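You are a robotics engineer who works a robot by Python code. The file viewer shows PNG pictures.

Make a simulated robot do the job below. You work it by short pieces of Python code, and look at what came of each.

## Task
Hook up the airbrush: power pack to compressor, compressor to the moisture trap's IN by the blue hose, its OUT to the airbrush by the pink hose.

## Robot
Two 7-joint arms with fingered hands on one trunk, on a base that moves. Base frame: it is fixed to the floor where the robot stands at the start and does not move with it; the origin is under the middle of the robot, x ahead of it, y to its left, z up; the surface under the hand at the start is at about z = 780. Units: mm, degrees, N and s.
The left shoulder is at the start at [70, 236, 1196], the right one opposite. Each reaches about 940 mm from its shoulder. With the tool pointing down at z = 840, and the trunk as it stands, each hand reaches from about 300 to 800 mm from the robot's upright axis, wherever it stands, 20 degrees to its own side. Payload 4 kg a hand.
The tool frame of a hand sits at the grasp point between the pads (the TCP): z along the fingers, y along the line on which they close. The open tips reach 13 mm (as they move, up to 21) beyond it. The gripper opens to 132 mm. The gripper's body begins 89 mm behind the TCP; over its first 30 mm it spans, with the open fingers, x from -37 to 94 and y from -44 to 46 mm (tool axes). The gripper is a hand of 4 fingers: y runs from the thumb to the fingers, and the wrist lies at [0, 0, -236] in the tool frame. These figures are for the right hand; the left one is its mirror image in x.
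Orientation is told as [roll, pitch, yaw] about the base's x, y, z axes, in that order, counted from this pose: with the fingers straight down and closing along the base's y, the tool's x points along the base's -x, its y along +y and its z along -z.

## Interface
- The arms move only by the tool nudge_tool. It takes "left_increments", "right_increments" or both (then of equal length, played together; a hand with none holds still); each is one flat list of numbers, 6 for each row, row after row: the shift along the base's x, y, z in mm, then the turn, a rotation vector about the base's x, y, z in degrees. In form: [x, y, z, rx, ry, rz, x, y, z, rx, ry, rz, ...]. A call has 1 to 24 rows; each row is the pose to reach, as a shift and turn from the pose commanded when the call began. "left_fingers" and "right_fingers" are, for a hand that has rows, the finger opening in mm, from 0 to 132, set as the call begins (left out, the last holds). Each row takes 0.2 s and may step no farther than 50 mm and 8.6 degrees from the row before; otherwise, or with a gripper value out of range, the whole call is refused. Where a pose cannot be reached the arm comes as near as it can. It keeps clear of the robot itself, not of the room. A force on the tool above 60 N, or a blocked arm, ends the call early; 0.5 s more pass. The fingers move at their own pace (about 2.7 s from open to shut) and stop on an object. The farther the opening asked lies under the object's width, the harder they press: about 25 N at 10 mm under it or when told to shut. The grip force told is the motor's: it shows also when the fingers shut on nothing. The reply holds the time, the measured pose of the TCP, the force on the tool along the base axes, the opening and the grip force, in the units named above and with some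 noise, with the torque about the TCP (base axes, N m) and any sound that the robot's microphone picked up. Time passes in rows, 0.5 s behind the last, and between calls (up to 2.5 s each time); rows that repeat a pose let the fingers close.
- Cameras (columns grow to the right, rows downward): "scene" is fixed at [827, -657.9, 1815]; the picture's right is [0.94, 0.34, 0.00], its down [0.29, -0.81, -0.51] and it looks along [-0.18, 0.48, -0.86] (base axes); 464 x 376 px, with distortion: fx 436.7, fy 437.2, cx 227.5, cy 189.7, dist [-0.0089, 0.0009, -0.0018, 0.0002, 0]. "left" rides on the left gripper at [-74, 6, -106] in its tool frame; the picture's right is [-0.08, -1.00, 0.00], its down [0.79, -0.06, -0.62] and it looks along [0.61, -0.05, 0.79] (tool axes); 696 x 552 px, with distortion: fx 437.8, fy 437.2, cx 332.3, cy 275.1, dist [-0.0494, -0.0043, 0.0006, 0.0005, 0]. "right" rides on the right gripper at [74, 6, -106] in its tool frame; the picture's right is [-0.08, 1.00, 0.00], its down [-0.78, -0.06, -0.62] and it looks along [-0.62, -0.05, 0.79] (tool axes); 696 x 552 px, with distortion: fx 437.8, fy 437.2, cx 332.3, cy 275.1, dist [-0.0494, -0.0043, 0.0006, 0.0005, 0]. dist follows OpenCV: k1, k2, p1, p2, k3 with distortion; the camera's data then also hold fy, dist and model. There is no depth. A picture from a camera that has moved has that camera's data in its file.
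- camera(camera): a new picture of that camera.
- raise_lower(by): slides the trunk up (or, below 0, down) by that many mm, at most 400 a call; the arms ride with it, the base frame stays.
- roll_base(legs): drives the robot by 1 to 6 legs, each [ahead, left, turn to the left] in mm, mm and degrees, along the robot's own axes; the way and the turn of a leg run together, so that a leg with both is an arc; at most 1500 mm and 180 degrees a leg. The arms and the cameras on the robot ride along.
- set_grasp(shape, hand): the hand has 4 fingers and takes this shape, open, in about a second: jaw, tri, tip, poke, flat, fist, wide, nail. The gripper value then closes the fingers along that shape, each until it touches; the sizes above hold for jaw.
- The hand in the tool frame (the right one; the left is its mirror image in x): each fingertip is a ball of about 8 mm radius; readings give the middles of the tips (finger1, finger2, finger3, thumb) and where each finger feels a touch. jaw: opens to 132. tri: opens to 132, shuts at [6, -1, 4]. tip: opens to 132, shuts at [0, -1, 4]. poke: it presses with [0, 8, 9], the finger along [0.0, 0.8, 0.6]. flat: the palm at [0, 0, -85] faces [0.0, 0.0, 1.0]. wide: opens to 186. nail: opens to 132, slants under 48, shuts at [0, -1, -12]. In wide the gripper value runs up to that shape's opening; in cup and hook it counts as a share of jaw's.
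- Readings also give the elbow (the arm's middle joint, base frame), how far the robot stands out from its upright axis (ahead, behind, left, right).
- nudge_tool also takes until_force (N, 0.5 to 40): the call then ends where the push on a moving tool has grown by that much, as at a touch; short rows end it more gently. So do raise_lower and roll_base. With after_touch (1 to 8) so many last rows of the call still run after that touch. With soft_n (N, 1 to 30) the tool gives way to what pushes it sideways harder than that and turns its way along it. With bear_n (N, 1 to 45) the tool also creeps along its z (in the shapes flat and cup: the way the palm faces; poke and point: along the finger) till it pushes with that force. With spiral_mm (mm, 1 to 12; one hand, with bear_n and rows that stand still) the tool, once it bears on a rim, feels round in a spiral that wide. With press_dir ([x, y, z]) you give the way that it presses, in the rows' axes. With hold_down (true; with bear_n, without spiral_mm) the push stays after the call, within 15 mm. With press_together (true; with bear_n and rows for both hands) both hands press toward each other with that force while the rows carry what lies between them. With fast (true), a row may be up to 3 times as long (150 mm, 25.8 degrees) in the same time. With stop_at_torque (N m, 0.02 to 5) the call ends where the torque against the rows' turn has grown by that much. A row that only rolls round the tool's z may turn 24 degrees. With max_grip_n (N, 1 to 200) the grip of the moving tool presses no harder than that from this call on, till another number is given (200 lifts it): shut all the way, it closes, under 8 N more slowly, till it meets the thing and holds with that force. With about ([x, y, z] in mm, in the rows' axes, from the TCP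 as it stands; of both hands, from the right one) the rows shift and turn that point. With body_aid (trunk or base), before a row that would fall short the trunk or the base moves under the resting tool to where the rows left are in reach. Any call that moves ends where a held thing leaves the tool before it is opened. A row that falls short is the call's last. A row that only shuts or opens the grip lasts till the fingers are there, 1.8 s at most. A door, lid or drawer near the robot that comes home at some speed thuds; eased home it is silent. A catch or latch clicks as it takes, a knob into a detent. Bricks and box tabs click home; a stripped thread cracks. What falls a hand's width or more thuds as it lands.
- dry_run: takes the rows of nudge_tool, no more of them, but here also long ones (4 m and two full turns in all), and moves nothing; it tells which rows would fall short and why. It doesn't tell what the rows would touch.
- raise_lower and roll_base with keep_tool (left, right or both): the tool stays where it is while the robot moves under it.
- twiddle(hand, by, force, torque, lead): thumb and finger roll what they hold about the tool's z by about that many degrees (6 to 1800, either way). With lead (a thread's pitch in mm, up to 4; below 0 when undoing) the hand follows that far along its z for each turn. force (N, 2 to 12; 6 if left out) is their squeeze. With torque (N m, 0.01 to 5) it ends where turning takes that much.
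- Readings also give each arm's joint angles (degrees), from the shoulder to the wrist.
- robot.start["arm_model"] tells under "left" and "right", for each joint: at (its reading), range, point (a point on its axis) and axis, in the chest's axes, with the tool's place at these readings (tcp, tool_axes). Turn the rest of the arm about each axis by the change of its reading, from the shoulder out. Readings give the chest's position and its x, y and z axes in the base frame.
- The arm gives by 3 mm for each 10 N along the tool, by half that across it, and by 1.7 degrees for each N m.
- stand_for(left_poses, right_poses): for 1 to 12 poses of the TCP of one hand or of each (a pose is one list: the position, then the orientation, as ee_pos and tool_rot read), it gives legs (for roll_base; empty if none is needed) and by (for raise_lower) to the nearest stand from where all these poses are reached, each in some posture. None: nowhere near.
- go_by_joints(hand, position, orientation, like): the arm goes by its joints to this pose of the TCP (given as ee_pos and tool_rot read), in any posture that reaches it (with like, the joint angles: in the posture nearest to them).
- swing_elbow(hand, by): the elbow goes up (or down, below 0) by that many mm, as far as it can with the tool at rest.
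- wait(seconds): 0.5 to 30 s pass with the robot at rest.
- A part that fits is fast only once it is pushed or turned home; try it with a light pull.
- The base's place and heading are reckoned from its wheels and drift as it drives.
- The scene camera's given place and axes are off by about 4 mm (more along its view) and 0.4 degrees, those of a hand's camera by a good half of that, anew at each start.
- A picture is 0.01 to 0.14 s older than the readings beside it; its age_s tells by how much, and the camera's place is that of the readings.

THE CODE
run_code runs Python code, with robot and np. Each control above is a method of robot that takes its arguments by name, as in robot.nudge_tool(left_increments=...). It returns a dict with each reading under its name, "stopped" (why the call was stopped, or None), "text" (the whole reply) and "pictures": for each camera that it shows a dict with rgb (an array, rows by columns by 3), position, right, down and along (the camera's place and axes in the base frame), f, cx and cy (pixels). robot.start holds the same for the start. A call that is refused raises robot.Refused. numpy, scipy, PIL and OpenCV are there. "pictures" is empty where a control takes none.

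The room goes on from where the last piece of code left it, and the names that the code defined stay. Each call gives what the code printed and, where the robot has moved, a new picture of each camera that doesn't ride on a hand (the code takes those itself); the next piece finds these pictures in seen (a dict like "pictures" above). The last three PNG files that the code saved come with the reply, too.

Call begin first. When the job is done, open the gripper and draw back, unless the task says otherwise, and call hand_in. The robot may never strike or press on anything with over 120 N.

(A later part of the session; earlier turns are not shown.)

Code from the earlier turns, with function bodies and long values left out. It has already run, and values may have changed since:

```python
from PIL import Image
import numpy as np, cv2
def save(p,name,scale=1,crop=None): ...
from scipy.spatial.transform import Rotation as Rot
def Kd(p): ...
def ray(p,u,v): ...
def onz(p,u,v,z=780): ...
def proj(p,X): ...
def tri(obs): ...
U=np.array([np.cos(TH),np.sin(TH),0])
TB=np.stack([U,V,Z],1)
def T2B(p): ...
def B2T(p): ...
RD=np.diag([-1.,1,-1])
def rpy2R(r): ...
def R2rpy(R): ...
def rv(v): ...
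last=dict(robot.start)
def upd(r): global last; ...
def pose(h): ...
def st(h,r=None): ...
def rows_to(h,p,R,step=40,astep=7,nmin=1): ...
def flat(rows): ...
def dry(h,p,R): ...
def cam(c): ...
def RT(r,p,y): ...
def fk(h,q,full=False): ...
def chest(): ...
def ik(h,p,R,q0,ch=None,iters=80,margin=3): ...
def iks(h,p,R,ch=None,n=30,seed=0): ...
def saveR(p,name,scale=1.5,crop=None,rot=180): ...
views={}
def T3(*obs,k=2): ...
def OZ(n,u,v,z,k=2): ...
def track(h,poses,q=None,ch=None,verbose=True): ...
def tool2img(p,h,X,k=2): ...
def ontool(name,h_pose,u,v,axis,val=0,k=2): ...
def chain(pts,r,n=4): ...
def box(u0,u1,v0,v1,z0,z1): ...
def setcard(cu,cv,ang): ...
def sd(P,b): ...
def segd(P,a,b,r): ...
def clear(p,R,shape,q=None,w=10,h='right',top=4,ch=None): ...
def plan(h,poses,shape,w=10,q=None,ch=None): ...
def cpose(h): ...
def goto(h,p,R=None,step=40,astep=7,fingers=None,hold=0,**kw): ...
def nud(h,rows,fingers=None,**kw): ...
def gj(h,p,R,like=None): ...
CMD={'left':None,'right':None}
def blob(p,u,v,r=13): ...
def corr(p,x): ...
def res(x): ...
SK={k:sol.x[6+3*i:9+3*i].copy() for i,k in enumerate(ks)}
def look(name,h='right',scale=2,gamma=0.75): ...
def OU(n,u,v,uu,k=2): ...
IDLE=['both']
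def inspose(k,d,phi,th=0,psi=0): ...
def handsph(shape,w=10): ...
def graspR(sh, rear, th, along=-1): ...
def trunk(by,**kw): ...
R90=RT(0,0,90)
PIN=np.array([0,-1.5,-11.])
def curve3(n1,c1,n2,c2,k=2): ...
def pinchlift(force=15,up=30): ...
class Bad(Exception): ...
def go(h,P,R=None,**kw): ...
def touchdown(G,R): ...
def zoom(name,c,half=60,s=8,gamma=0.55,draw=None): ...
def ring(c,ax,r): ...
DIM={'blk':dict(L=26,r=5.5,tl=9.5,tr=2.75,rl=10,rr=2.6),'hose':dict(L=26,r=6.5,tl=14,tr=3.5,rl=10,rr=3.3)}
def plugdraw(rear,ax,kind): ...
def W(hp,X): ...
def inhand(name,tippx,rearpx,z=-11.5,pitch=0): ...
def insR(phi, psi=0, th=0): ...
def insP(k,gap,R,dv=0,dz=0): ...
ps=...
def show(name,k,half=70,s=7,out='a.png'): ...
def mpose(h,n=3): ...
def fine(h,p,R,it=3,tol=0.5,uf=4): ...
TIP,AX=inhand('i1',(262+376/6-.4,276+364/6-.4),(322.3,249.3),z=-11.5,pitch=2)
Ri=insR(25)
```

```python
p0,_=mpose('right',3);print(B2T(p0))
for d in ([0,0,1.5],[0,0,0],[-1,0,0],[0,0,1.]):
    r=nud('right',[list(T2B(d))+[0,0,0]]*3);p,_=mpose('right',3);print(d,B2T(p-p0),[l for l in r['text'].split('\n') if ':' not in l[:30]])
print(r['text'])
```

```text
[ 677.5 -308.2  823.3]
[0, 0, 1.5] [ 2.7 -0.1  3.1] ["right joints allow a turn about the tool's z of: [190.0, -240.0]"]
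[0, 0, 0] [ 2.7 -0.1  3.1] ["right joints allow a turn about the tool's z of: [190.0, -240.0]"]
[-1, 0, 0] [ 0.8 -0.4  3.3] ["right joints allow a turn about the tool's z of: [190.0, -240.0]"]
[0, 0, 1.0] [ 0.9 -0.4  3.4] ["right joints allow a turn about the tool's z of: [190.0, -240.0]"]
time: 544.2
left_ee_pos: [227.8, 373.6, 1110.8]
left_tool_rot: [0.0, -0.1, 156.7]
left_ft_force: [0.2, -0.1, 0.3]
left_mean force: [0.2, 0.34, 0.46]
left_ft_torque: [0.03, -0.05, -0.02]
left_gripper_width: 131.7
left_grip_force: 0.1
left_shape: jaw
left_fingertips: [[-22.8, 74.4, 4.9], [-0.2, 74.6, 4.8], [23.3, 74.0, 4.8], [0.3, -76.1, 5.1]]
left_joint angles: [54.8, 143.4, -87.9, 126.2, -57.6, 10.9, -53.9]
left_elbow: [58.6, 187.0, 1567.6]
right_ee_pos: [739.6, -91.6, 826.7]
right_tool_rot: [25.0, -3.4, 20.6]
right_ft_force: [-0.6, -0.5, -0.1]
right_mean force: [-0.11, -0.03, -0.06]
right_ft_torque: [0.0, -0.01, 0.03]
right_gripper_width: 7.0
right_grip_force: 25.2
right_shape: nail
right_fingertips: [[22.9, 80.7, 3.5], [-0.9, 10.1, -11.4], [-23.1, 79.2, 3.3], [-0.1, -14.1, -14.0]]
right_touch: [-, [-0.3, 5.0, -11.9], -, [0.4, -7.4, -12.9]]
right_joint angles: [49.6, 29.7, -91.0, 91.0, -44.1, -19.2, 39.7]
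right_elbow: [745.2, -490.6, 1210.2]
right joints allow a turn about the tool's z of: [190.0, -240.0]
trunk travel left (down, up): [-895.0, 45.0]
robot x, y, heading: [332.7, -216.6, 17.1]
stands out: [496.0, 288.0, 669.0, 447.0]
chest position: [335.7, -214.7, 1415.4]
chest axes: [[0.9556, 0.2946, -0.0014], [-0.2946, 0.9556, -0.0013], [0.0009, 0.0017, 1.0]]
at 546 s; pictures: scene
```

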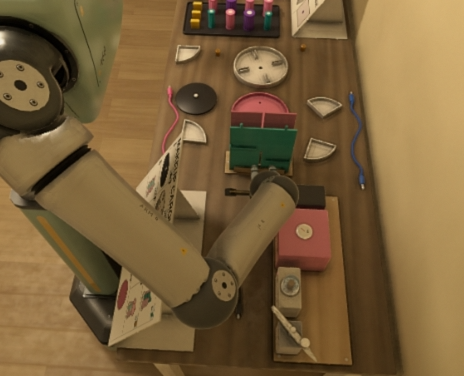

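```python
look('i3',scale=0);show('i3','pOUT',50,7,'b.png')
CMD['right']=None
r=nud('right',[list(U*1*i)+[0,0,0] for i in range(1,15)],until_force=4);st('right')
look('i4',scale=0);show('i4','pOUT',50,7);st('right')
```

```text
origin 269 286 tip T [-3.5 -0.2  1.5]
right T [ 684.1 -309.   827.3] rpy [25.2 -3.4 20.6] F_T [-0.  -0.1 -1.2] w 6.9 g 24.6 elb [ 566.7 -686.9 1210.1] q [ 49.8  29.3 -90.7  89.8 -44.3 -18.5  39.2] stop stopped in row 10 (right hand): the force on the tool changed by as much as was asked; the commanded pose now lies on the row's line, as far along as the tool got
origin 274 289 tip T [ 2.1 -0.7  2.1]
right T [ 684.1 -309.1  827.3] rpy [25.1 -3.4 20.7] F_T [-1.3 -0.3 -0.4] w 6.9 g 25.0 elb [ 566.7 -686.9 1210.1] q [ 49.8  29.3 -90.7  89.8 -44.3 -18.5  39.2] stop None
at 549 s; pictures: scene, b.png, a.png
```

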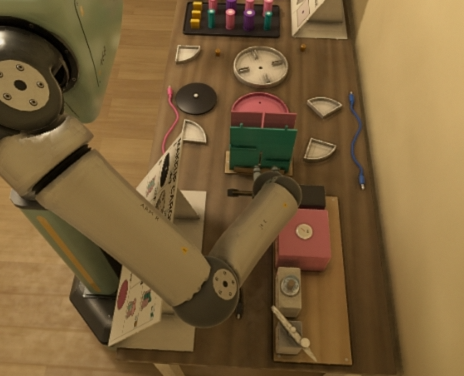

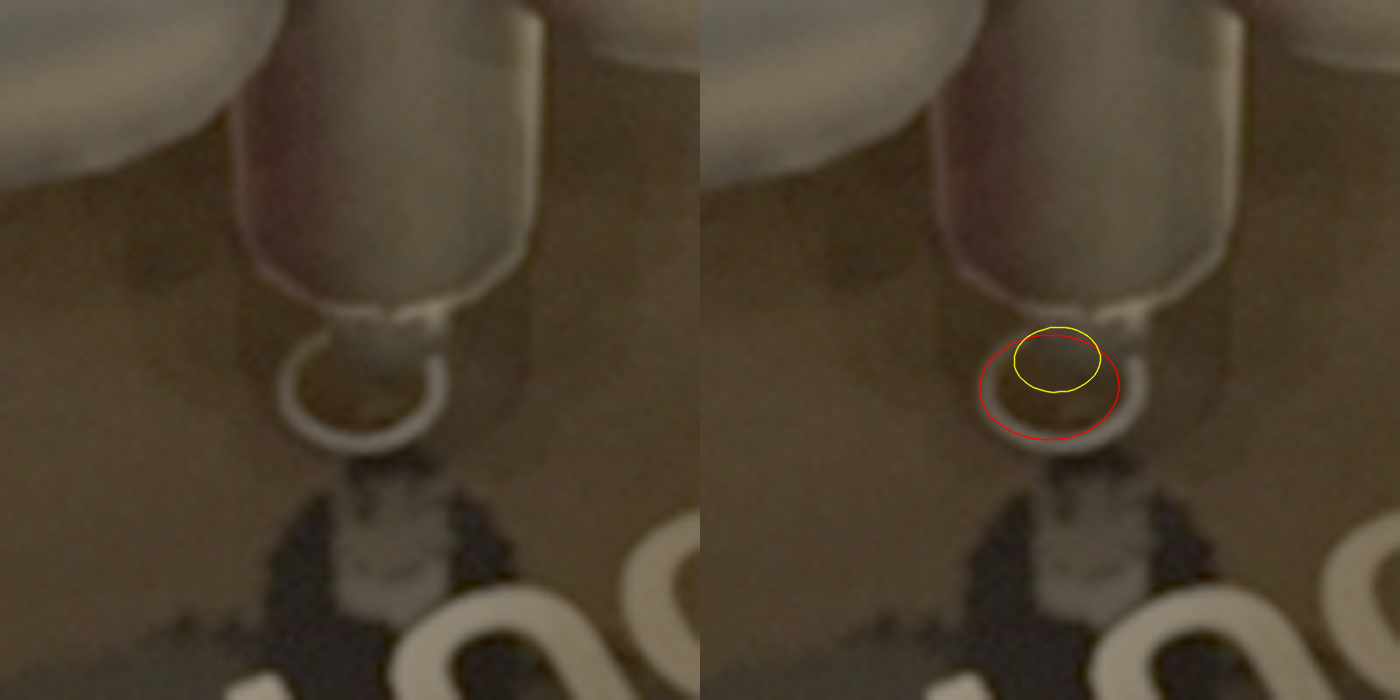

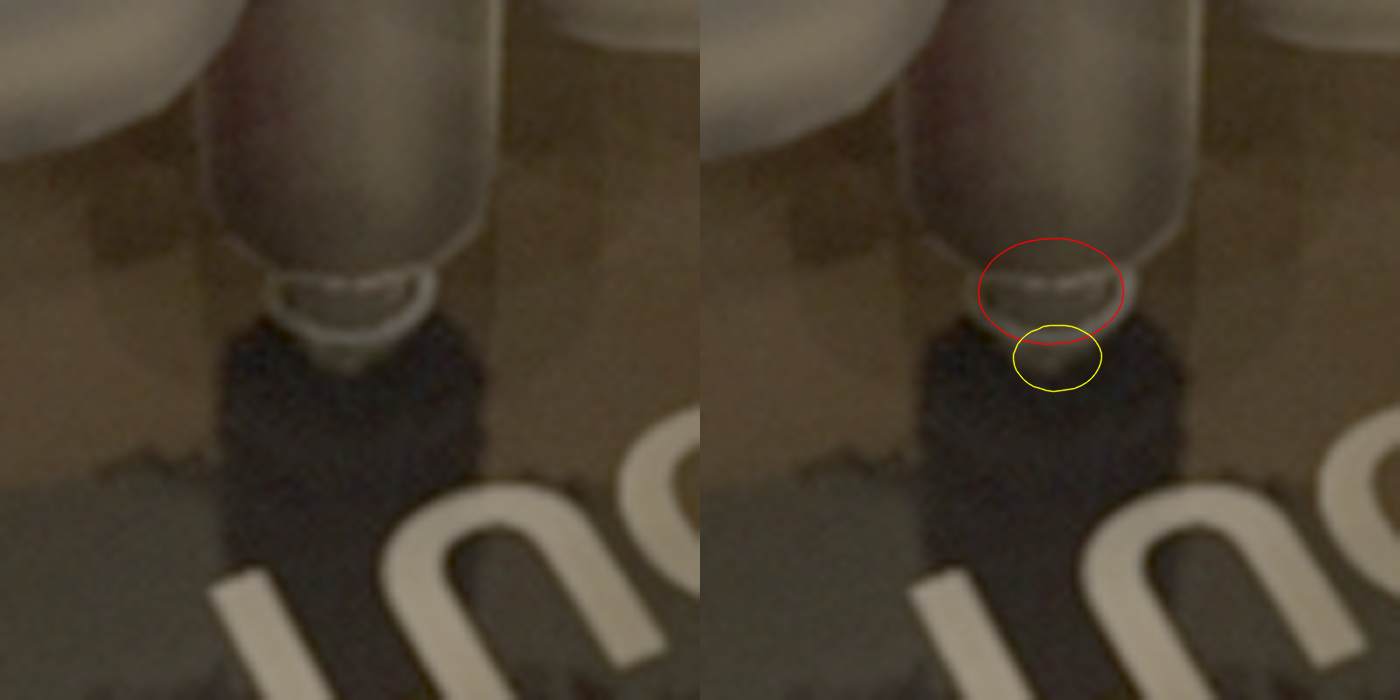

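```python
def push(k,nmax=10,step=1.5,fmax=22):
    for i in range(nmax):
        r=nud('right',[list(U*step)+[0,0,0]]*4)
        F=B2T(r.get('right_mean force',r['right_ft_force']));hp=pose('right')
        snd=[l for l in r['text'].split('\n') if 'sound' in l or 'click' in l]
        print(i,'tip',B2T(W(hp,TIP))-SK[k],'F',F,'w',r['right_gripper_width'],r['right_grip_force'],snd,r['stopped'])
        if r['stopped'] or -F[0]>fmax or snd:break
push('pOUT',9,1.5,18)
look('i5',scale=1.5);show('i5','pOUT',60,6);print(last.get('right_touch'))
```

```text
0 tip [ 2.3 -0.7  2.2] F [-2.  -0.4 -0.6] w 6.9 25.2 [] None
1 tip [ 4.  -0.6  1.1] F [-5.2 -0.4 -0.3] w 7.0 24.9 [] None
2 tip [ 3.8 -0.2  1.2] F [-6.3 -0.2 -0.3] w 7.0 24.7 [] None
3 tip [ 4.2 -0.2  0.9] F [-7.3  0.2 -0.2] w 7.0 25.5 [] None
4 tip [ 3.1 -0.2  0.3] F [-8.5 -0.7 -0.1] w 7.0 25.4 [] None
5 tip [ 3.7 -0.1 -0. ] F [-9.9 -0.4  0.4] w 7.0 24.9 [] None
6 tip [5.1 0.5 0.8] F [-11.5  -0.8   0.3] w 7.0 25.0 [] None
7 tip [8.6 0.6 0.1] F [-9.8 -0.5 -0.1] w 7.0 24.6 [] None
8 tip [ 9.4 -0.1  0.5] F [-9.4 -0.8 -0.4] w 7.0 25.1 [] None
origin 268 273 tip T [ 9.5 -0.   0.5]
[None, [0.3, 4.7, -11.9], None, [-0.6, -8.0, -12.9]]
at 558 s; pictures: scene, i5.png, a.png
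```

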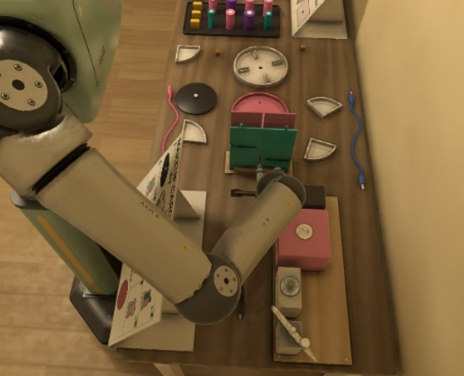

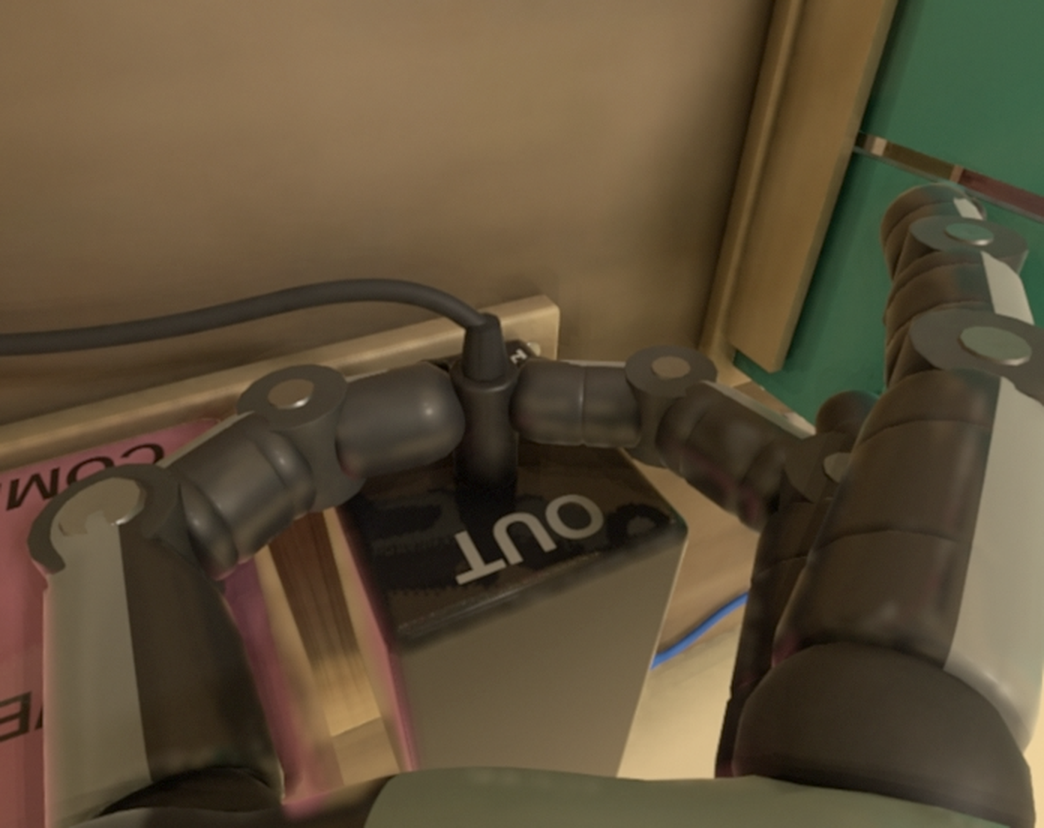

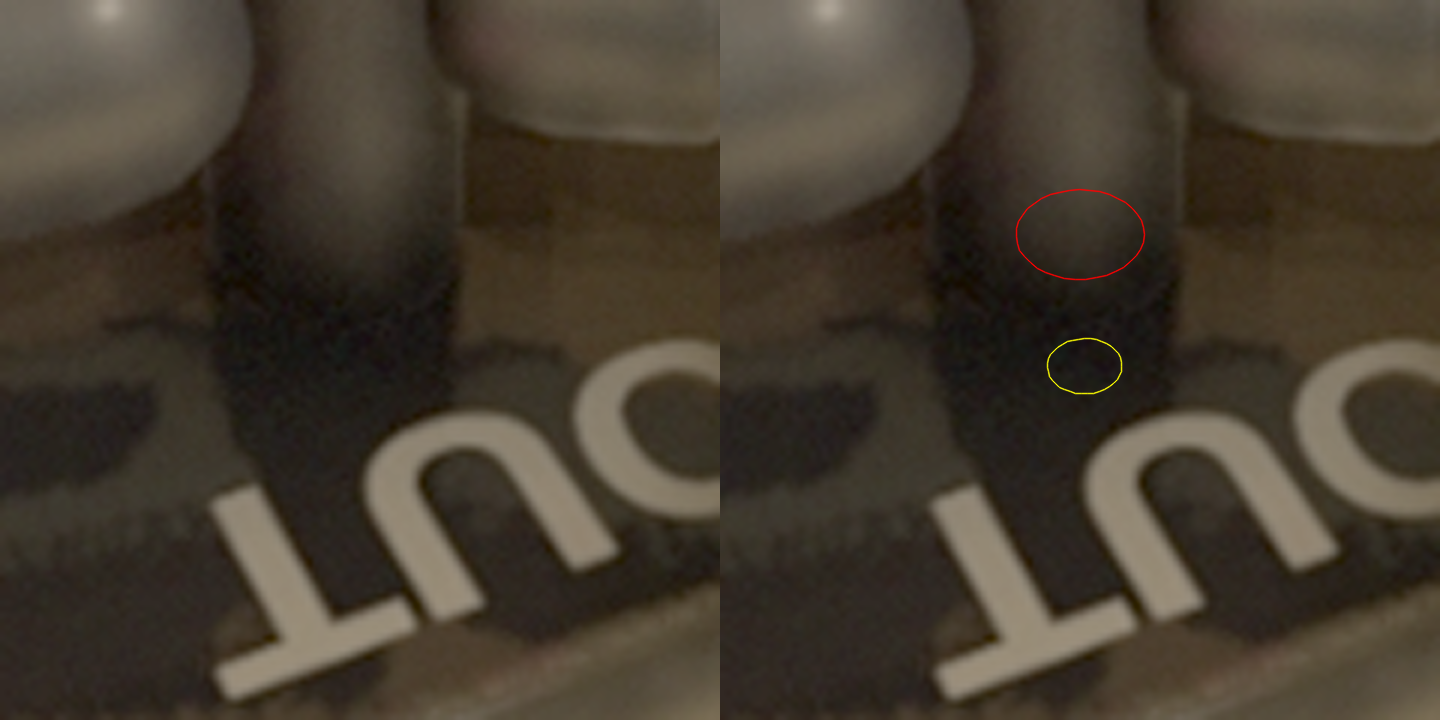

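```python
push('pOUT',5,1.5,15)
def relax(k,target=0.,nmax=14,step=2):
    for i in range(nmax):
        r=nud('right',[list(-U*step)+[0,0,0]]*4)
        F=B2T(r.get('right_mean force',r['right_ft_force']));hp=pose('right')
        print('back',i,'tip',B2T(W(hp,TIP))-SK[k],'F',F)
        if F[0]>target:break
relax('pOUT',2.0)
```

```text
0 tip [9.7 0.1 0.2] F [-11.8  -1.1   0.1] w 7.0 25.7 [] None
1 tip [9.8 0.  0.2] F [-13.8   0.1  -0.5] w 6.9 25.0 [] None
2 tip [10.   0.2 -0. ] F [-16.3  -1.1   1. ] w 7.0 24.7 [] None
back 0 tip [9.9 0.1 0.1] F [-14.4  -1.7   0.6]
back 1 tip [9.7 0.1 0.1] F [-11.   -1.5   0.3]
back 2 tip [9.5 0.1 0.2] F [-8.6 -0.8  0.2]
back 3 tip [9.3 0.1 0.2] F [-5.1 -1.4 -0.2]
back 4 tip [ 9.2 -0.2  0.3] F [-3.2  0.4 -0.4]
back 5 tip [ 8.8 -0.3  0.6] F [ 2.4  1.1 -1.3]
at 567 s; pictures: scene
```

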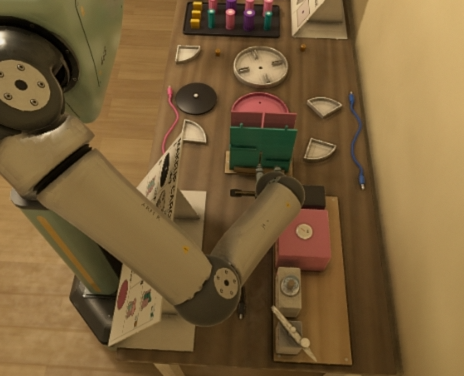

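```python
push('pOUT',6,2,10);relax('pOUT',-2.5)
def release(w=28,back=40):
    nud('right',[[0]*6]*5,w);upd(robot.wait(seconds=0.5));CMD['right']=None
    p,R=cpose('right');r=goto('right',p-R[:,2]*back-U*4,R,step=5,until_force=4);st('right');return r
release()
p,R=cpose('right');goto('right',p+T2B([-35,-20,20]),R,step=10);look('i6',scale=1.5)
```

```text
0 tip [ 9.  -0.2  0.5] F [ 1.1  1.1 -1.5] w 6.7 24.6 [] None
1 tip [9.1 0.  0.3] F [-2.9 -0.6 -0.2] w 6.7 24.3 [] None
2 tip [9.5 0.  0.2] F [-6.1 -1.1  0.3] w 6.8 25.0 [] None
3 tip [9.6 0.1 0. ] F [-8.7 -1.4  1. ] w 7.0 25.1 [] None
4 tip [ 9.7  0.2 -0. ] F [-11.   -1.9   1.2] w 7.1 25.6 [] None
back 0 tip [9.6 0.2 0. ] F [-8.4 -1.6  1.2]
back 1 tip [9.5 0.1 0.1] F [-6.6 -1.   0.7]
back 2 tip [9.3 0.1 0.1] F [-4.  -1.5  1.1]
back 3 tip [ 9.1 -0.1  0.4] F [-0.8 -0.5 -0.5]
right T [ 686.6 -324.6  863.8] rpy [25.1 -3.4 20.6] F_T [-0.5 -0.   0.2] w 28.7 g 0.1 elb [ 563.4 -710.  1225.6] q [ 51.7  33.3 -88.1  96.2 -48.9 -18.8  42.3] stop None
at 584 s; pictures: scene, i6.png
```

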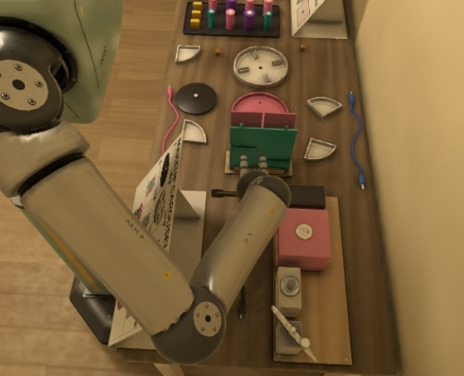

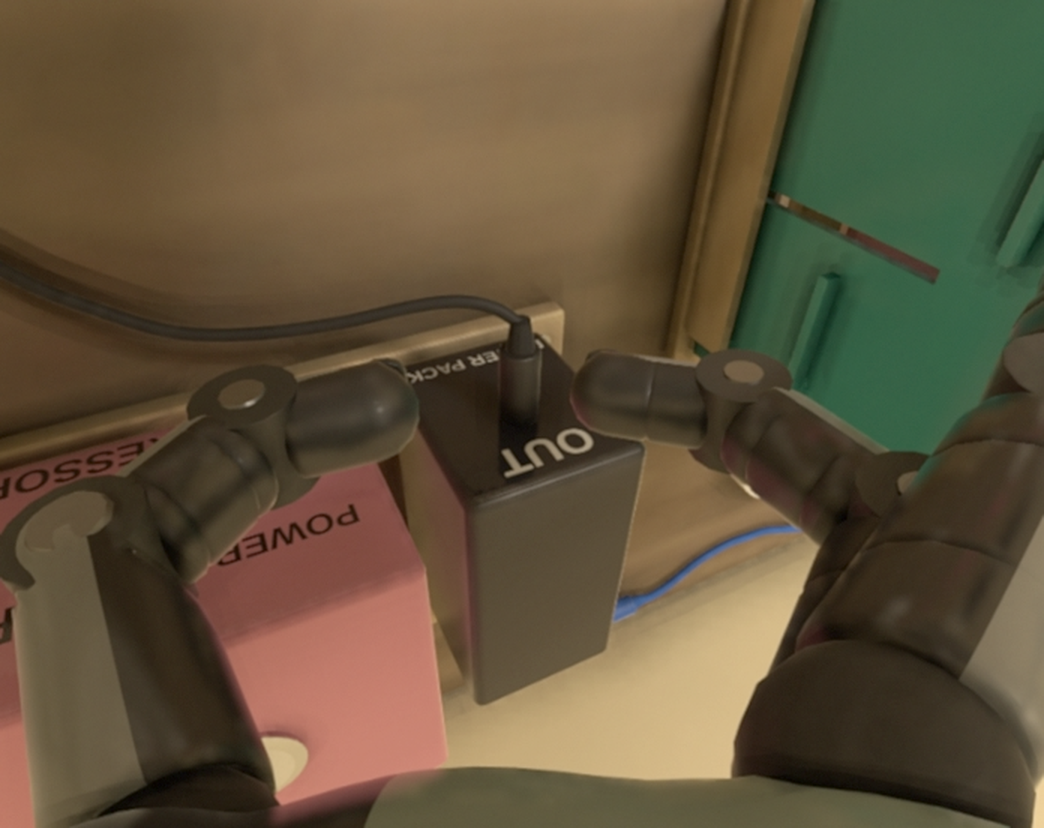

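```python
go('right',[640,-400,920],RT(0,0,10),step=20)
go('right',[625,-620,900],R90,step=20);st('right');look('k29',scale=1.5)
```

```text
right T [ 624.9 -620.6  901.3] rpy [  0.1   0.1 107.4] F_T [ 0.5 -0.4  0. ] w 28.2 g 0.0 elb [ 501.5 -834.  1349.7] q [  74.2   61.6 -111.6  115.   -59.9  -21.2  -41.1] stop None
at 588 s; pictures: scene, k29.png
```

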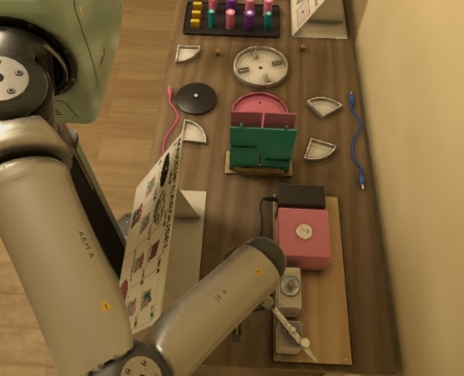

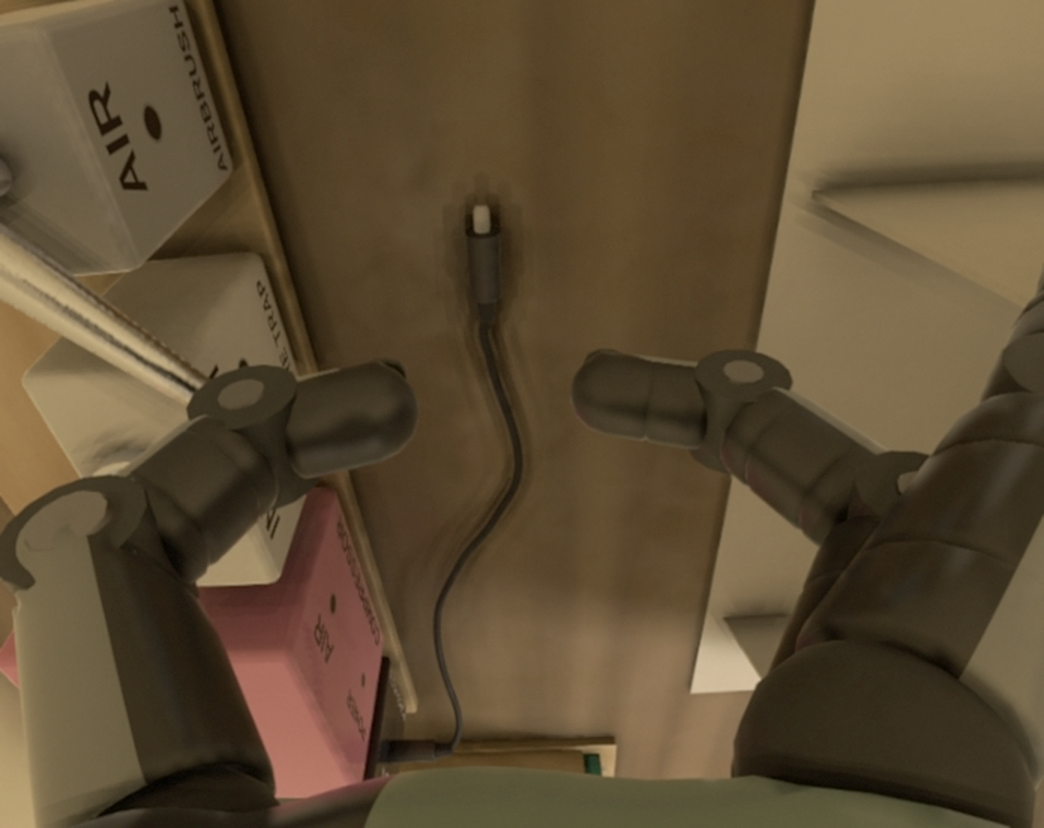

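```python
a=OZ('k29',483,230,786.3,1.5);b=OZ('k29',487,299,786.3,1.5);print(a,b)
c=(a+b)/2
R0_=RT(0,0,0);IDLE[0]='open'
go('right',[640,c[1],880],R0_,step=20,fingers=4)
plan('right',[(T2B([c[0]+24,c[1]+3,820]),R0_),(T2B([c[0]+24,c[1]+3,779]),R0_),(T2B([592,c[1]+8,779]),R0_)],'nail',4)
go('right',[c[0]+24,c[1]+3,795],R0_,step=8,until_force=3)
r=goto('right',T2B([c[0]+24,c[1]+3,772]),R0_,step=1.5,until_force=2.5);st('right')
z=cpose('right')[0][2]+1.5
r=goto('right',T2B([592,c[1]+10,z]),R0_,step=4,until_force=6);st('right');look('k30',scale=1.2)
go('right',[604,c[1]+10,z+4],R0_,step=5);go('right',[610,c[1]+10,880],R0_,step=15);look('k31',scale=1.5)
```

```text
[ 629.1 -604.7  786.3] [ 630.  -577.2  786.3]
[ 653.6 -587.9  820. ] e0 [  61.   51. -105.   99.  -55.  -23.   43.] [(16, 'body', 'brush'), (21, 'f-23', 'comp'), (21, 'f-23', 'trap'), (25, 'th', 'brush')]
[ 653.6 -587.9  779. ] e0 [  58.   47. -106.   92.  -49.  -22.   39.] [(0, 'body', 'brush'), (1, 'f0', 'table'), (2, 'f-23', 'table'), (2, 'f23', 'table')]
[ 592.  -582.9  779. ] e0 [  55.   52. -108.  101.  -46.  -29.   41.] [(1, 'f0', 'table'), (2, 'f-23', 'table'), (2, 'f23', 'table'), (2, 'th', 'table')]
STOP/short stopped in row 15 (right hand): the force on the tool changed by as much as was asked; the commanded pose now lies on the row's line, as far along as the tool got 5.8 0.5 []
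right T [ 653.8 -587.7  777.8] rpy [-0.2 -0.4 17.3] F_T [ 0.3 -0.7  1.2] w 4.5 g 0.0 elb [ 531.4 -776.9 1268.5] q [  56.9   47.1 -106.1   91.7  -48.7  -23.3   38.9] stop stopped in row 15 (right hand): the force on the tool changed by as much as was asked; the commanded pose now lies on the row's line, as far along as the tool got
right T [ 591.8 -581.4  779.3] rpy [ 0.3  0.3 17.3] F_T [-0.   0.3  0.9] w 5.0 g 0.1 elb [ 508.  -797.8 1264.8] q [  53.3   51.6 -106.9  101.1  -46.7  -29.3   41.2] stop None
at 608 s; pictures: scene, k30.png, k31.png
```

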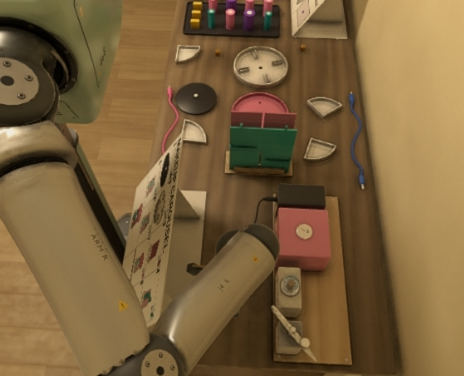

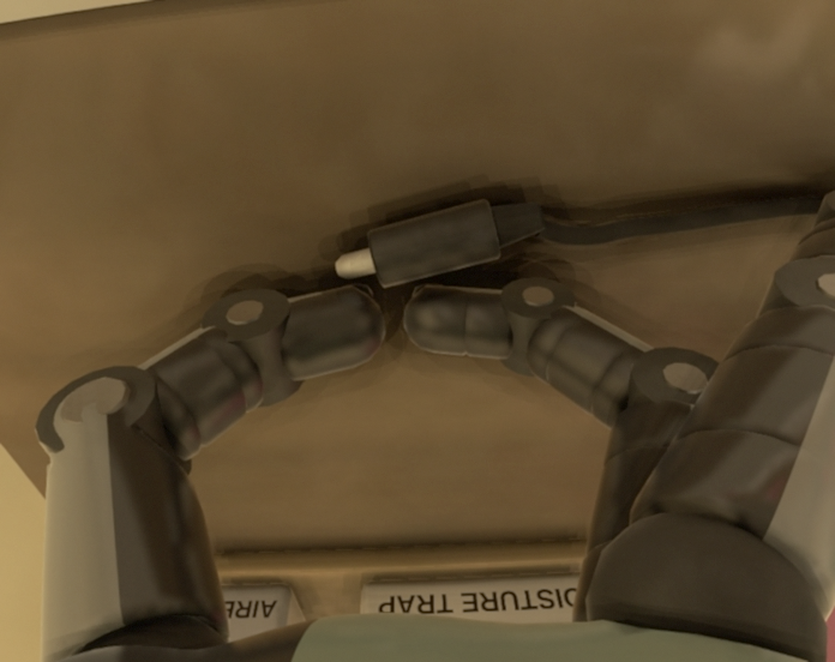

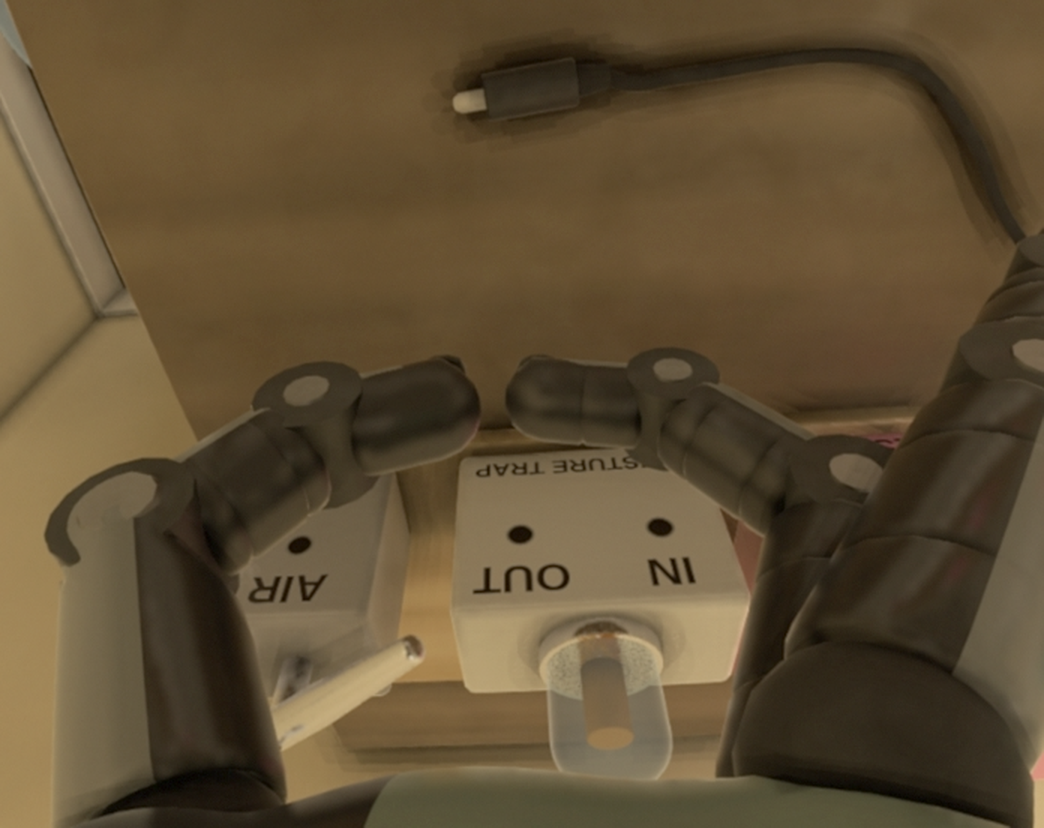

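```python
a=OZ('k31',485,97,786.3,1.5);b=OZ('k31',578,82,786.3,1.5);print(a,b)
R,d,yaw=graspR(a,b,0,-1);g=b+d*4.5;g[2]=789;G=T2B(g)-R@PIN;print(yaw,g)
def plan(h,poses,shape,w=10,q=None,ch=None,need=None):
    q=np.array(last[h+'_joint angles']) if q is None else q;worst=99
    for p,R in poses:
        q,e=ik(h,p,R,q,ch);c=[x for x in clear(p,R,shape,q,w,h,ch=ch,top=10) if x[2]!='table' or x[0]<-1][:3]
        print(B2T(p),'e%.0f'%e,np.round(q),c);worst=min(worst,c[0][0])
    if need is not None and worst<need:raise Bad('clearance %d'%worst)
    return q
ps=[(T2B([610,-575,900]),RT(0,0,-30)),(T2B([595,-572,900]),RT(0,0,-60)),(G+[0,0,120],R),(G+[0,0,40],R),(G,R)]
plan('right',ps,'nail',24,need=5)
for p,Rr in ps[:3]:go('right',B2T(p),Rr,step=15,fingers=24)
go('right',B2T(G)+[0,0,14],R,step=8,until_force=3);st('right');look('k32',scale=1.5)
```

```text
[ 575.5 -582.4  786.3] [ 573.4 -555.8  786.3]
-85.48802340227466 [ 573.7 -560.3  789. ]
[ 610. -575.  900.] e0 [ 63.  58. -99. 117. -67. -27.  85.] [(36, 'f-23', 'comp'), (48, 'f-23', 'trap'), (52, 'cam', 'card')]
[ 595. -572.  900.] e0 [ 61.  58. -97. 119. -68. -29. 116.] [(19, 'f-23', 'brush'), (42, 'f-23', 'trap'), (42, 'f23', 'comp')]
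[ 575.2 -560.2  898. ] e0 [ 58.  58. -96. 122. -69. -31. 144.] [(30, 'f-23', 'brush'), (38, 'f23', 'brush'), (47, 'f-23', 'trap')]
[ 575.2 -560.2  818. ] e0 [ 50.  54. -99. 110. -56. -34. 132.] [(19, 'f-23', 'trap'), (23, 'f23', 'trap'), (36, 'f-23', 'board')]
[ 575.2 -560.2  778. ] e0 [  47.   51. -100.  103.  -49.  -34.  127.] [(13, 'f-23', 'board'), (17, 'f23', 'board'), (19, 'f-23', 'trap')]
right T [ 575.9 -560.2  790.8] rpy [  0.2   0.2 -68.1] F_T [-0.3  0.5  1. ] w 23.0 g 0.1 elb [ 494.7 -799.8 1253. ] q [  48.2   52.1 -100.   105.8  -51.2  -34.6  128.7] stop None
at 618 s; pictures: scene, k32.png
```

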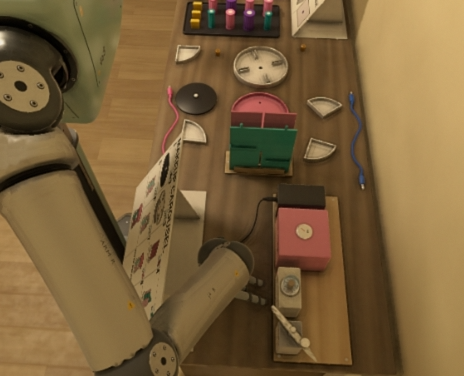

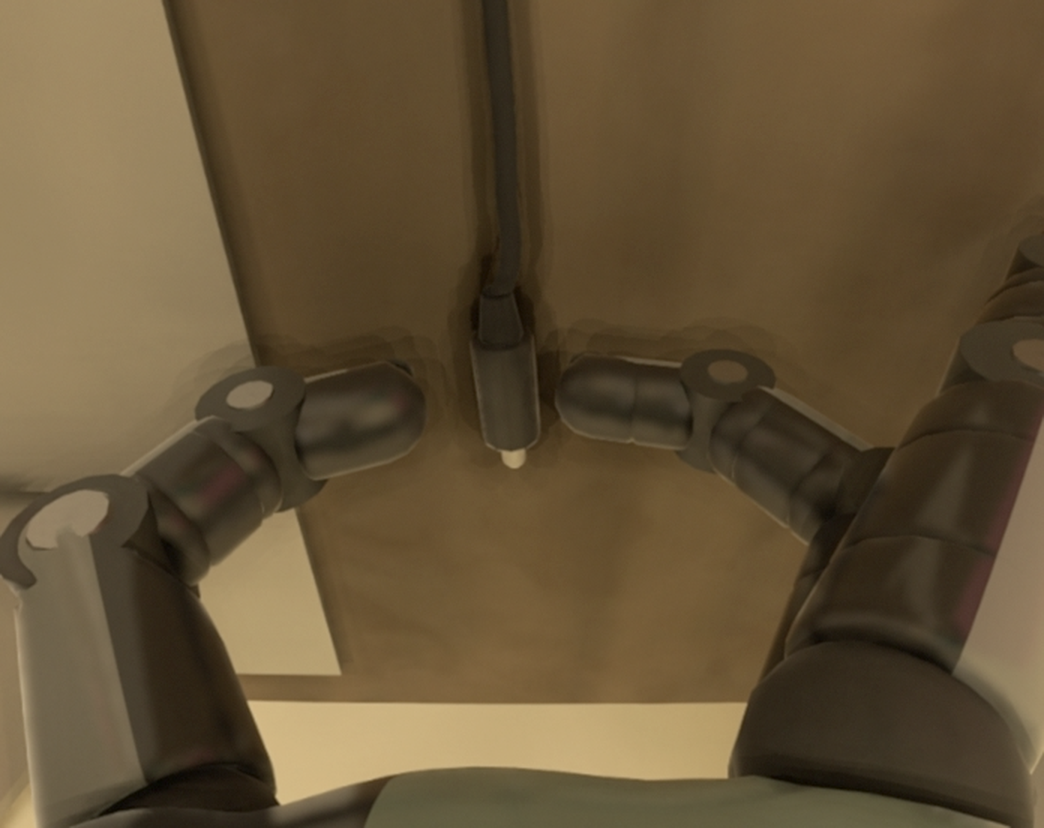

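```python
b=OZ('k32',502,336,786.3,1.5);a=OZ('k32',514,459,786.3,1.5);print(a,b)
R,d,yaw=graspR(a,b,0,-1);g=b+d*4.5;g[2]=789;G=T2B(g)-R@PIN;print(yaw,B2T(G))
goto('right',G+[0,0,10],R,step=3)
touchdown(G,R)
pinchlift(25);look('k33',scale=1.5);st('right');print(last['right_fingertips'],last.get('right_touch'))
Image.fromarray(np.hstack([zoom('k28',(323,275),70,6),zoom('k33',(323,275),70,6)])).save('a.png')
```

```text
[ 580.  -586.8  786.3] [ 576.9 -553.4  786.3]
-84.82284067571624 [ 578.8 -557.7  778. ]
STOP/short stopped in row 10 (right hand): the force on the tool changed by as much as was asked; the commanded pose now lies on the row's line, as far along as the tool got 5.7 0.4 []
right T [ 577.3 -558.2  777.5] rpy [  0.1   0.2 -67.7] F_T [-0.3 -0.2  2.6] w 23.9 g 0.0 elb [ 501.2 -792.1 1249.4] q [  48.2   50.3 -101.8  102.8  -48.7  -33.9  127. ] stop stopped in row 10 (right hand): the force on the tool changed by as much as was asked; the commanded pose now lies on the row's line, as far along as the tool got
pressed [-0.3, 0.25, 5.55] [ 578.2 -557.2  777.7]
right T [ 579.  -557.7  804.6] rpy [  0.1   0.2 -67.7] F_T [-0.5 -0.3 -0.2] w 7.4 g 25.2 elb [ 499.1 -800.6 1259.9] q [  50.    52.3 -100.   107.5  -53.6  -34.4  130.6] stop None
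[[23.5, 77.8, 2.9], [0.0, 9.7, -11.8], [-22.4, 77.7, 3.9], [0.2, -14.7, -14.0]] [None, [0.2, 5.6, -11.6], None, [1.1, -8.2, -14.0]]
right T [ 579.  -557.7  804.6] rpy [  0.1   0.2 -67.7] F_T [-0.4 -0.8 -0.2] w 7.4 g 25.2 elb [ 499.1 -800.6 1259.9] q [  50.    52.3 -100.   107.5  -53.6  -34.4  130.6] stop None
[[23.5, 77.8, 2.9], [0.0, 9.7, -11.8], [-22.4, 77.7, 3.9], [0.2, -14.7, -14.0]] [None, [0.1, 5.2, -11.9], None, [0.6, -7.9, -14.7]]
at 627 s; pictures: scene, k33.png, a.png
```

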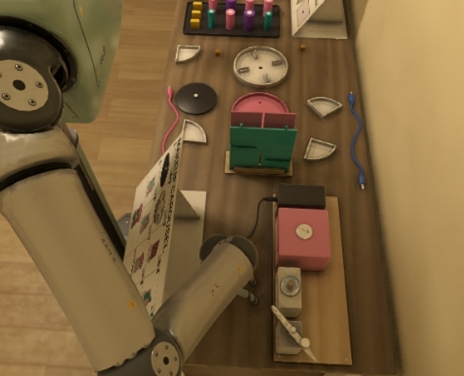

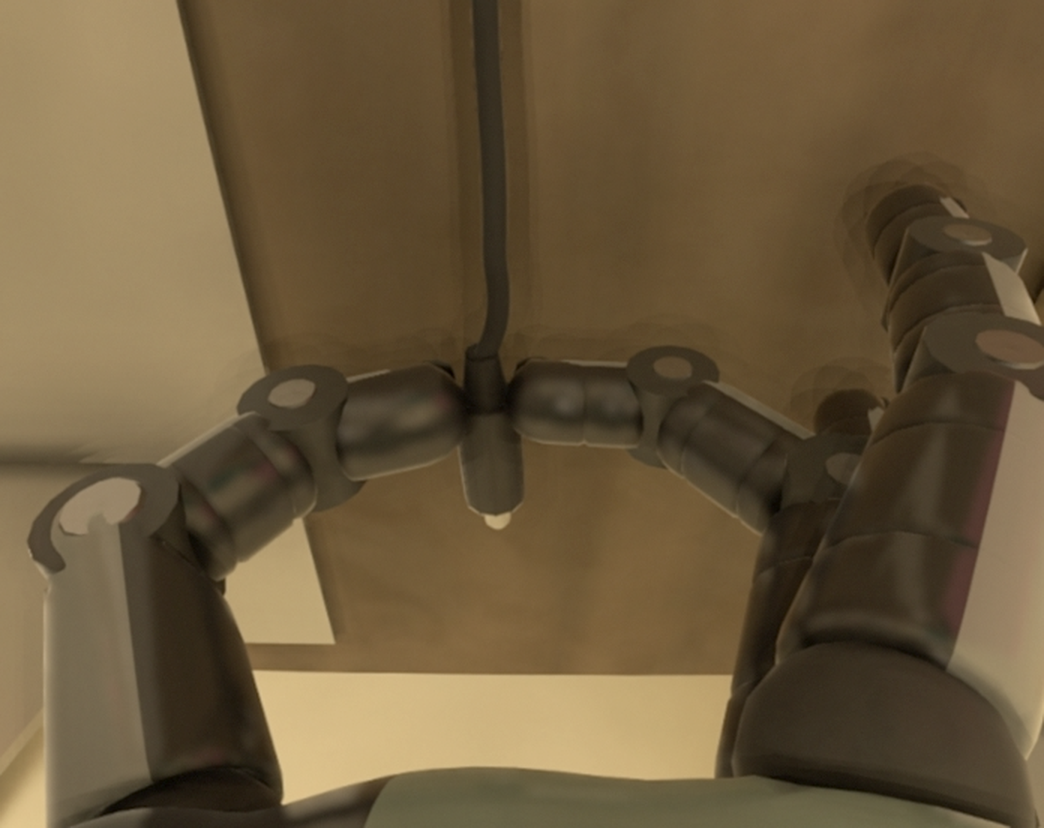

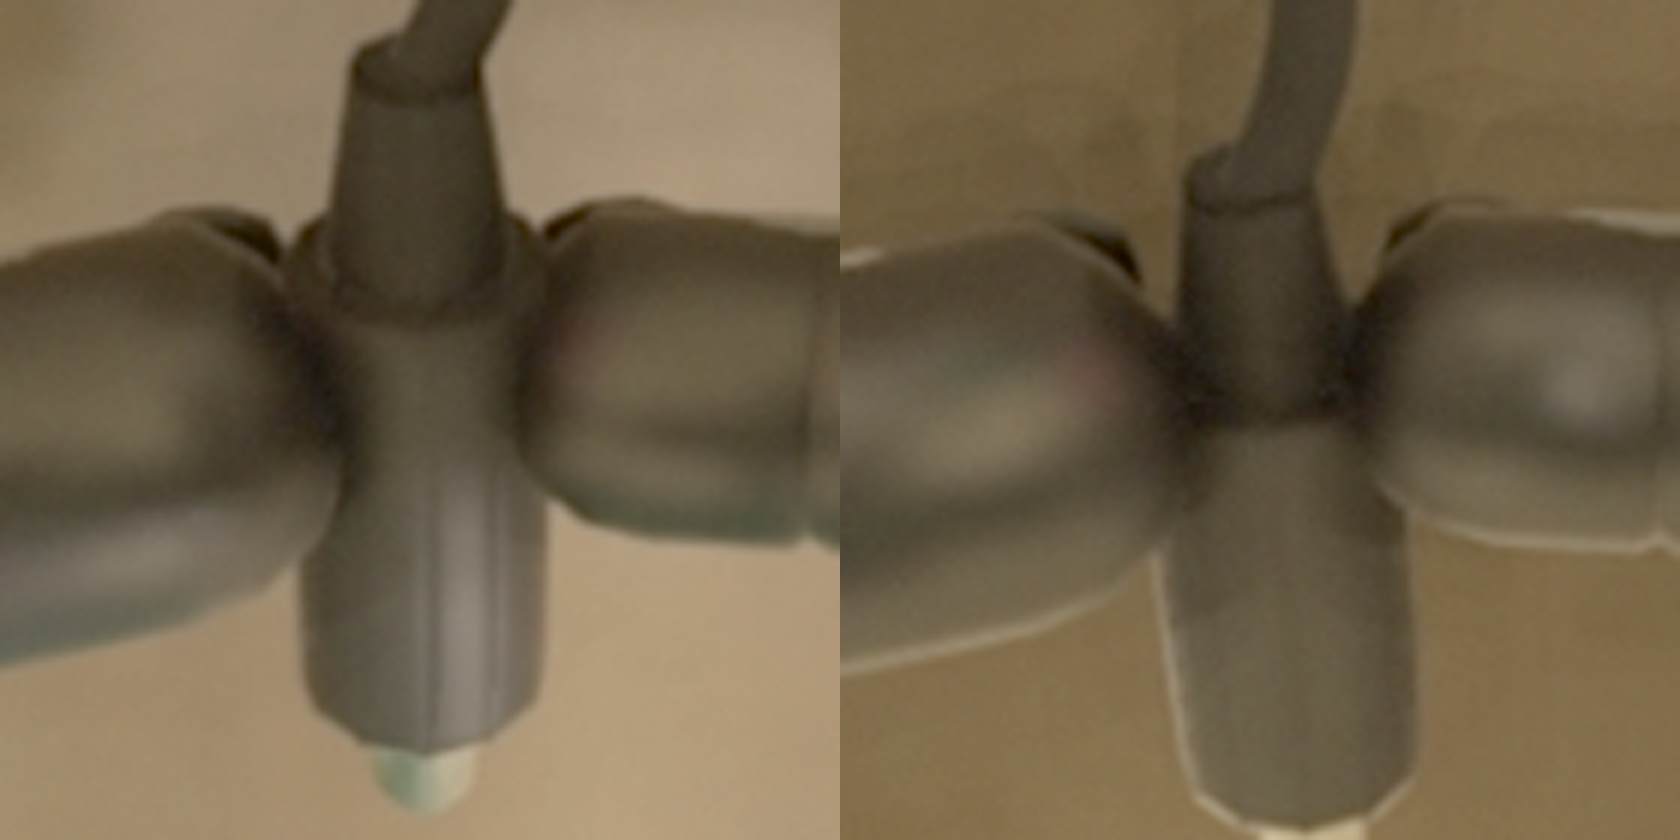

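```python
Image.fromarray(zoom('k33',(325,305),60,7)).save('a.png')
TIP,AX=inhand('k33',(331.6,348.3),(323.8,267.8),z=-11.5,pitch=2)
def scan(k,depth,phis,psi=0):
    for phi in phis:
        R=insR(phi,psi);print(phi,clear(insP(k,-depth,R),R,'nail',top=3))
IDLE[0]='crept';scan('POW',9.5,range(25,55,5))
```

```text
rear [  2.1  -0.6 -11.5] tip [-32.7  -0.9 -10.3] len 34.78873547214896 yaw 0.6266150048134952
25 [(-8, 'f-23', 'pack'), (0, 'f-23', 'comp'), (13, 'body', 'comp')]
30 [(-8, 'f-23', 'pack'), (0, 'f-23', 'comp'), (9, 'body', 'comp')]
35 [(-3, 'f-23', 'pack'), (1, 'f-23', 'comp'), (5, 'body', 'comp')]
40 [(1, 'body', 'comp'), (2, 'f-23', 'comp'), (4, 'f-23', 'pack')]
45 [(-4, 'body', 'comp'), (4, 'f-23', 'comp'), (10, 'f-23', 'pack')]
50 [(-6, 'body', 'comp'), (5, 'f-23', 'comp'), (10, 'blk', 'comp')]
at 627 s; pictures: a.png
```

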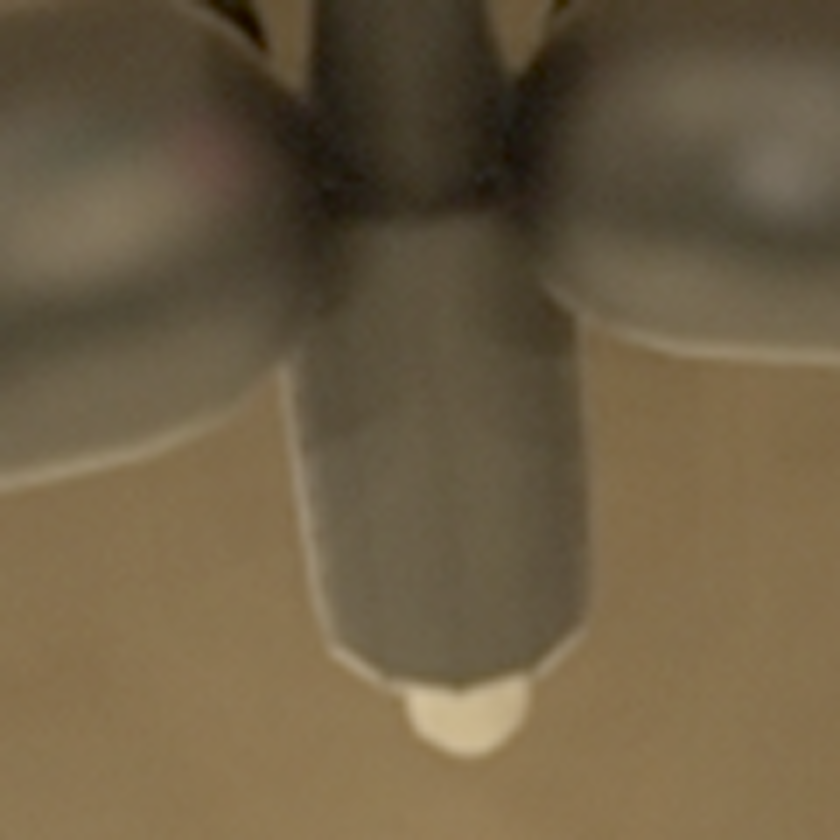

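```python
TIP,AX=inhand('k33',(331.4,349.7),(323.8,267.8),z=-11.5,pitch=2)
Ri=insR(39,1.5)
ps=[(T2B([582,-545,850]),RT(0,0,-75)),(T2B([595,-490,860]),RT(0,0,-45)),(T2B([610,-440,860]),TB@rv([15,0,0])@rpy2R([0,0,-15])),(T2B([625,-400,845]),RT(32,0,0)),(insP('POW',30,Ri),Ri)]
plan('right',ps,'nail',need=8)
try:
    for p,Rr in ps:go('right',B2T(p),Rr,step=10,astep=5)
    r=goto('right',insP('POW',12,Ri),Ri,step=4,until_force=3,hold=2);st('right')
except Bad as e:print(e)
look('i7',scale=1.5);show('i7','POW',60,6);print(last.get('right_touch'))
```

```text
rear [  2.1  -0.6 -11.5] tip [-33.4  -1.1 -10.3] len 35.471061807646294 yaw 0.8060189093117043
[ 582. -545.  850.] e0 [ 55.  52. -99. 114. -62. -34. 129.] [(32, 'f-23', 'trap'), (41, 'f-23', 'brush'), (45, 'f23', 'trap')]
[ 595. -490.  860.] e0 [  59.   43. -101.  113.  -67.  -33.  110.] [(30, 'f-23', 'comp'), (61, 'f-23', 'trap'), (62, 'f23', 'comp')]
[ 610. -440.  860.] e0 [  59.   47. -102.  111.  -49.  -23.   67.] [(45, 'f-23', 'comp'), (53, 'f-23', 'pack'), (60, 'cam', 'card')]
[ 625. -400.  845.] e0 [  54.   48. -103.  104.  -31.   -8.   39.] [(53, 'f-23', 'comp'), (54, 'f-23', 'pack'), (56, 'blk', 'comp')]
[ 643.6 -384.9  825.1] e0 [  50.   46. -102.   96.  -23.   -0.   32.] [(27, 'blk', 'comp'), (34, 'body', 'comp'), (36, 'f-23', 'comp')]
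right T [ 662.6 -383.9  824.3] rpy [38.9 -3.  18.2] F_T [ 0.  -0.9 -0.6] w 7.4 g 25.5 elb [ 525.9 -767.2 1242.4] q [  51.5   44.8 -102.5   93.6  -23.6    1.5   32.7] stop None
origin 278 291 tip T [-10.9   1.3  -0.8]
[None, [0.6, 5.7, -12.3], None, [-0.6, -8.2, -13.4]]
at 637 s; pictures: scene, i7.png, a.png
```

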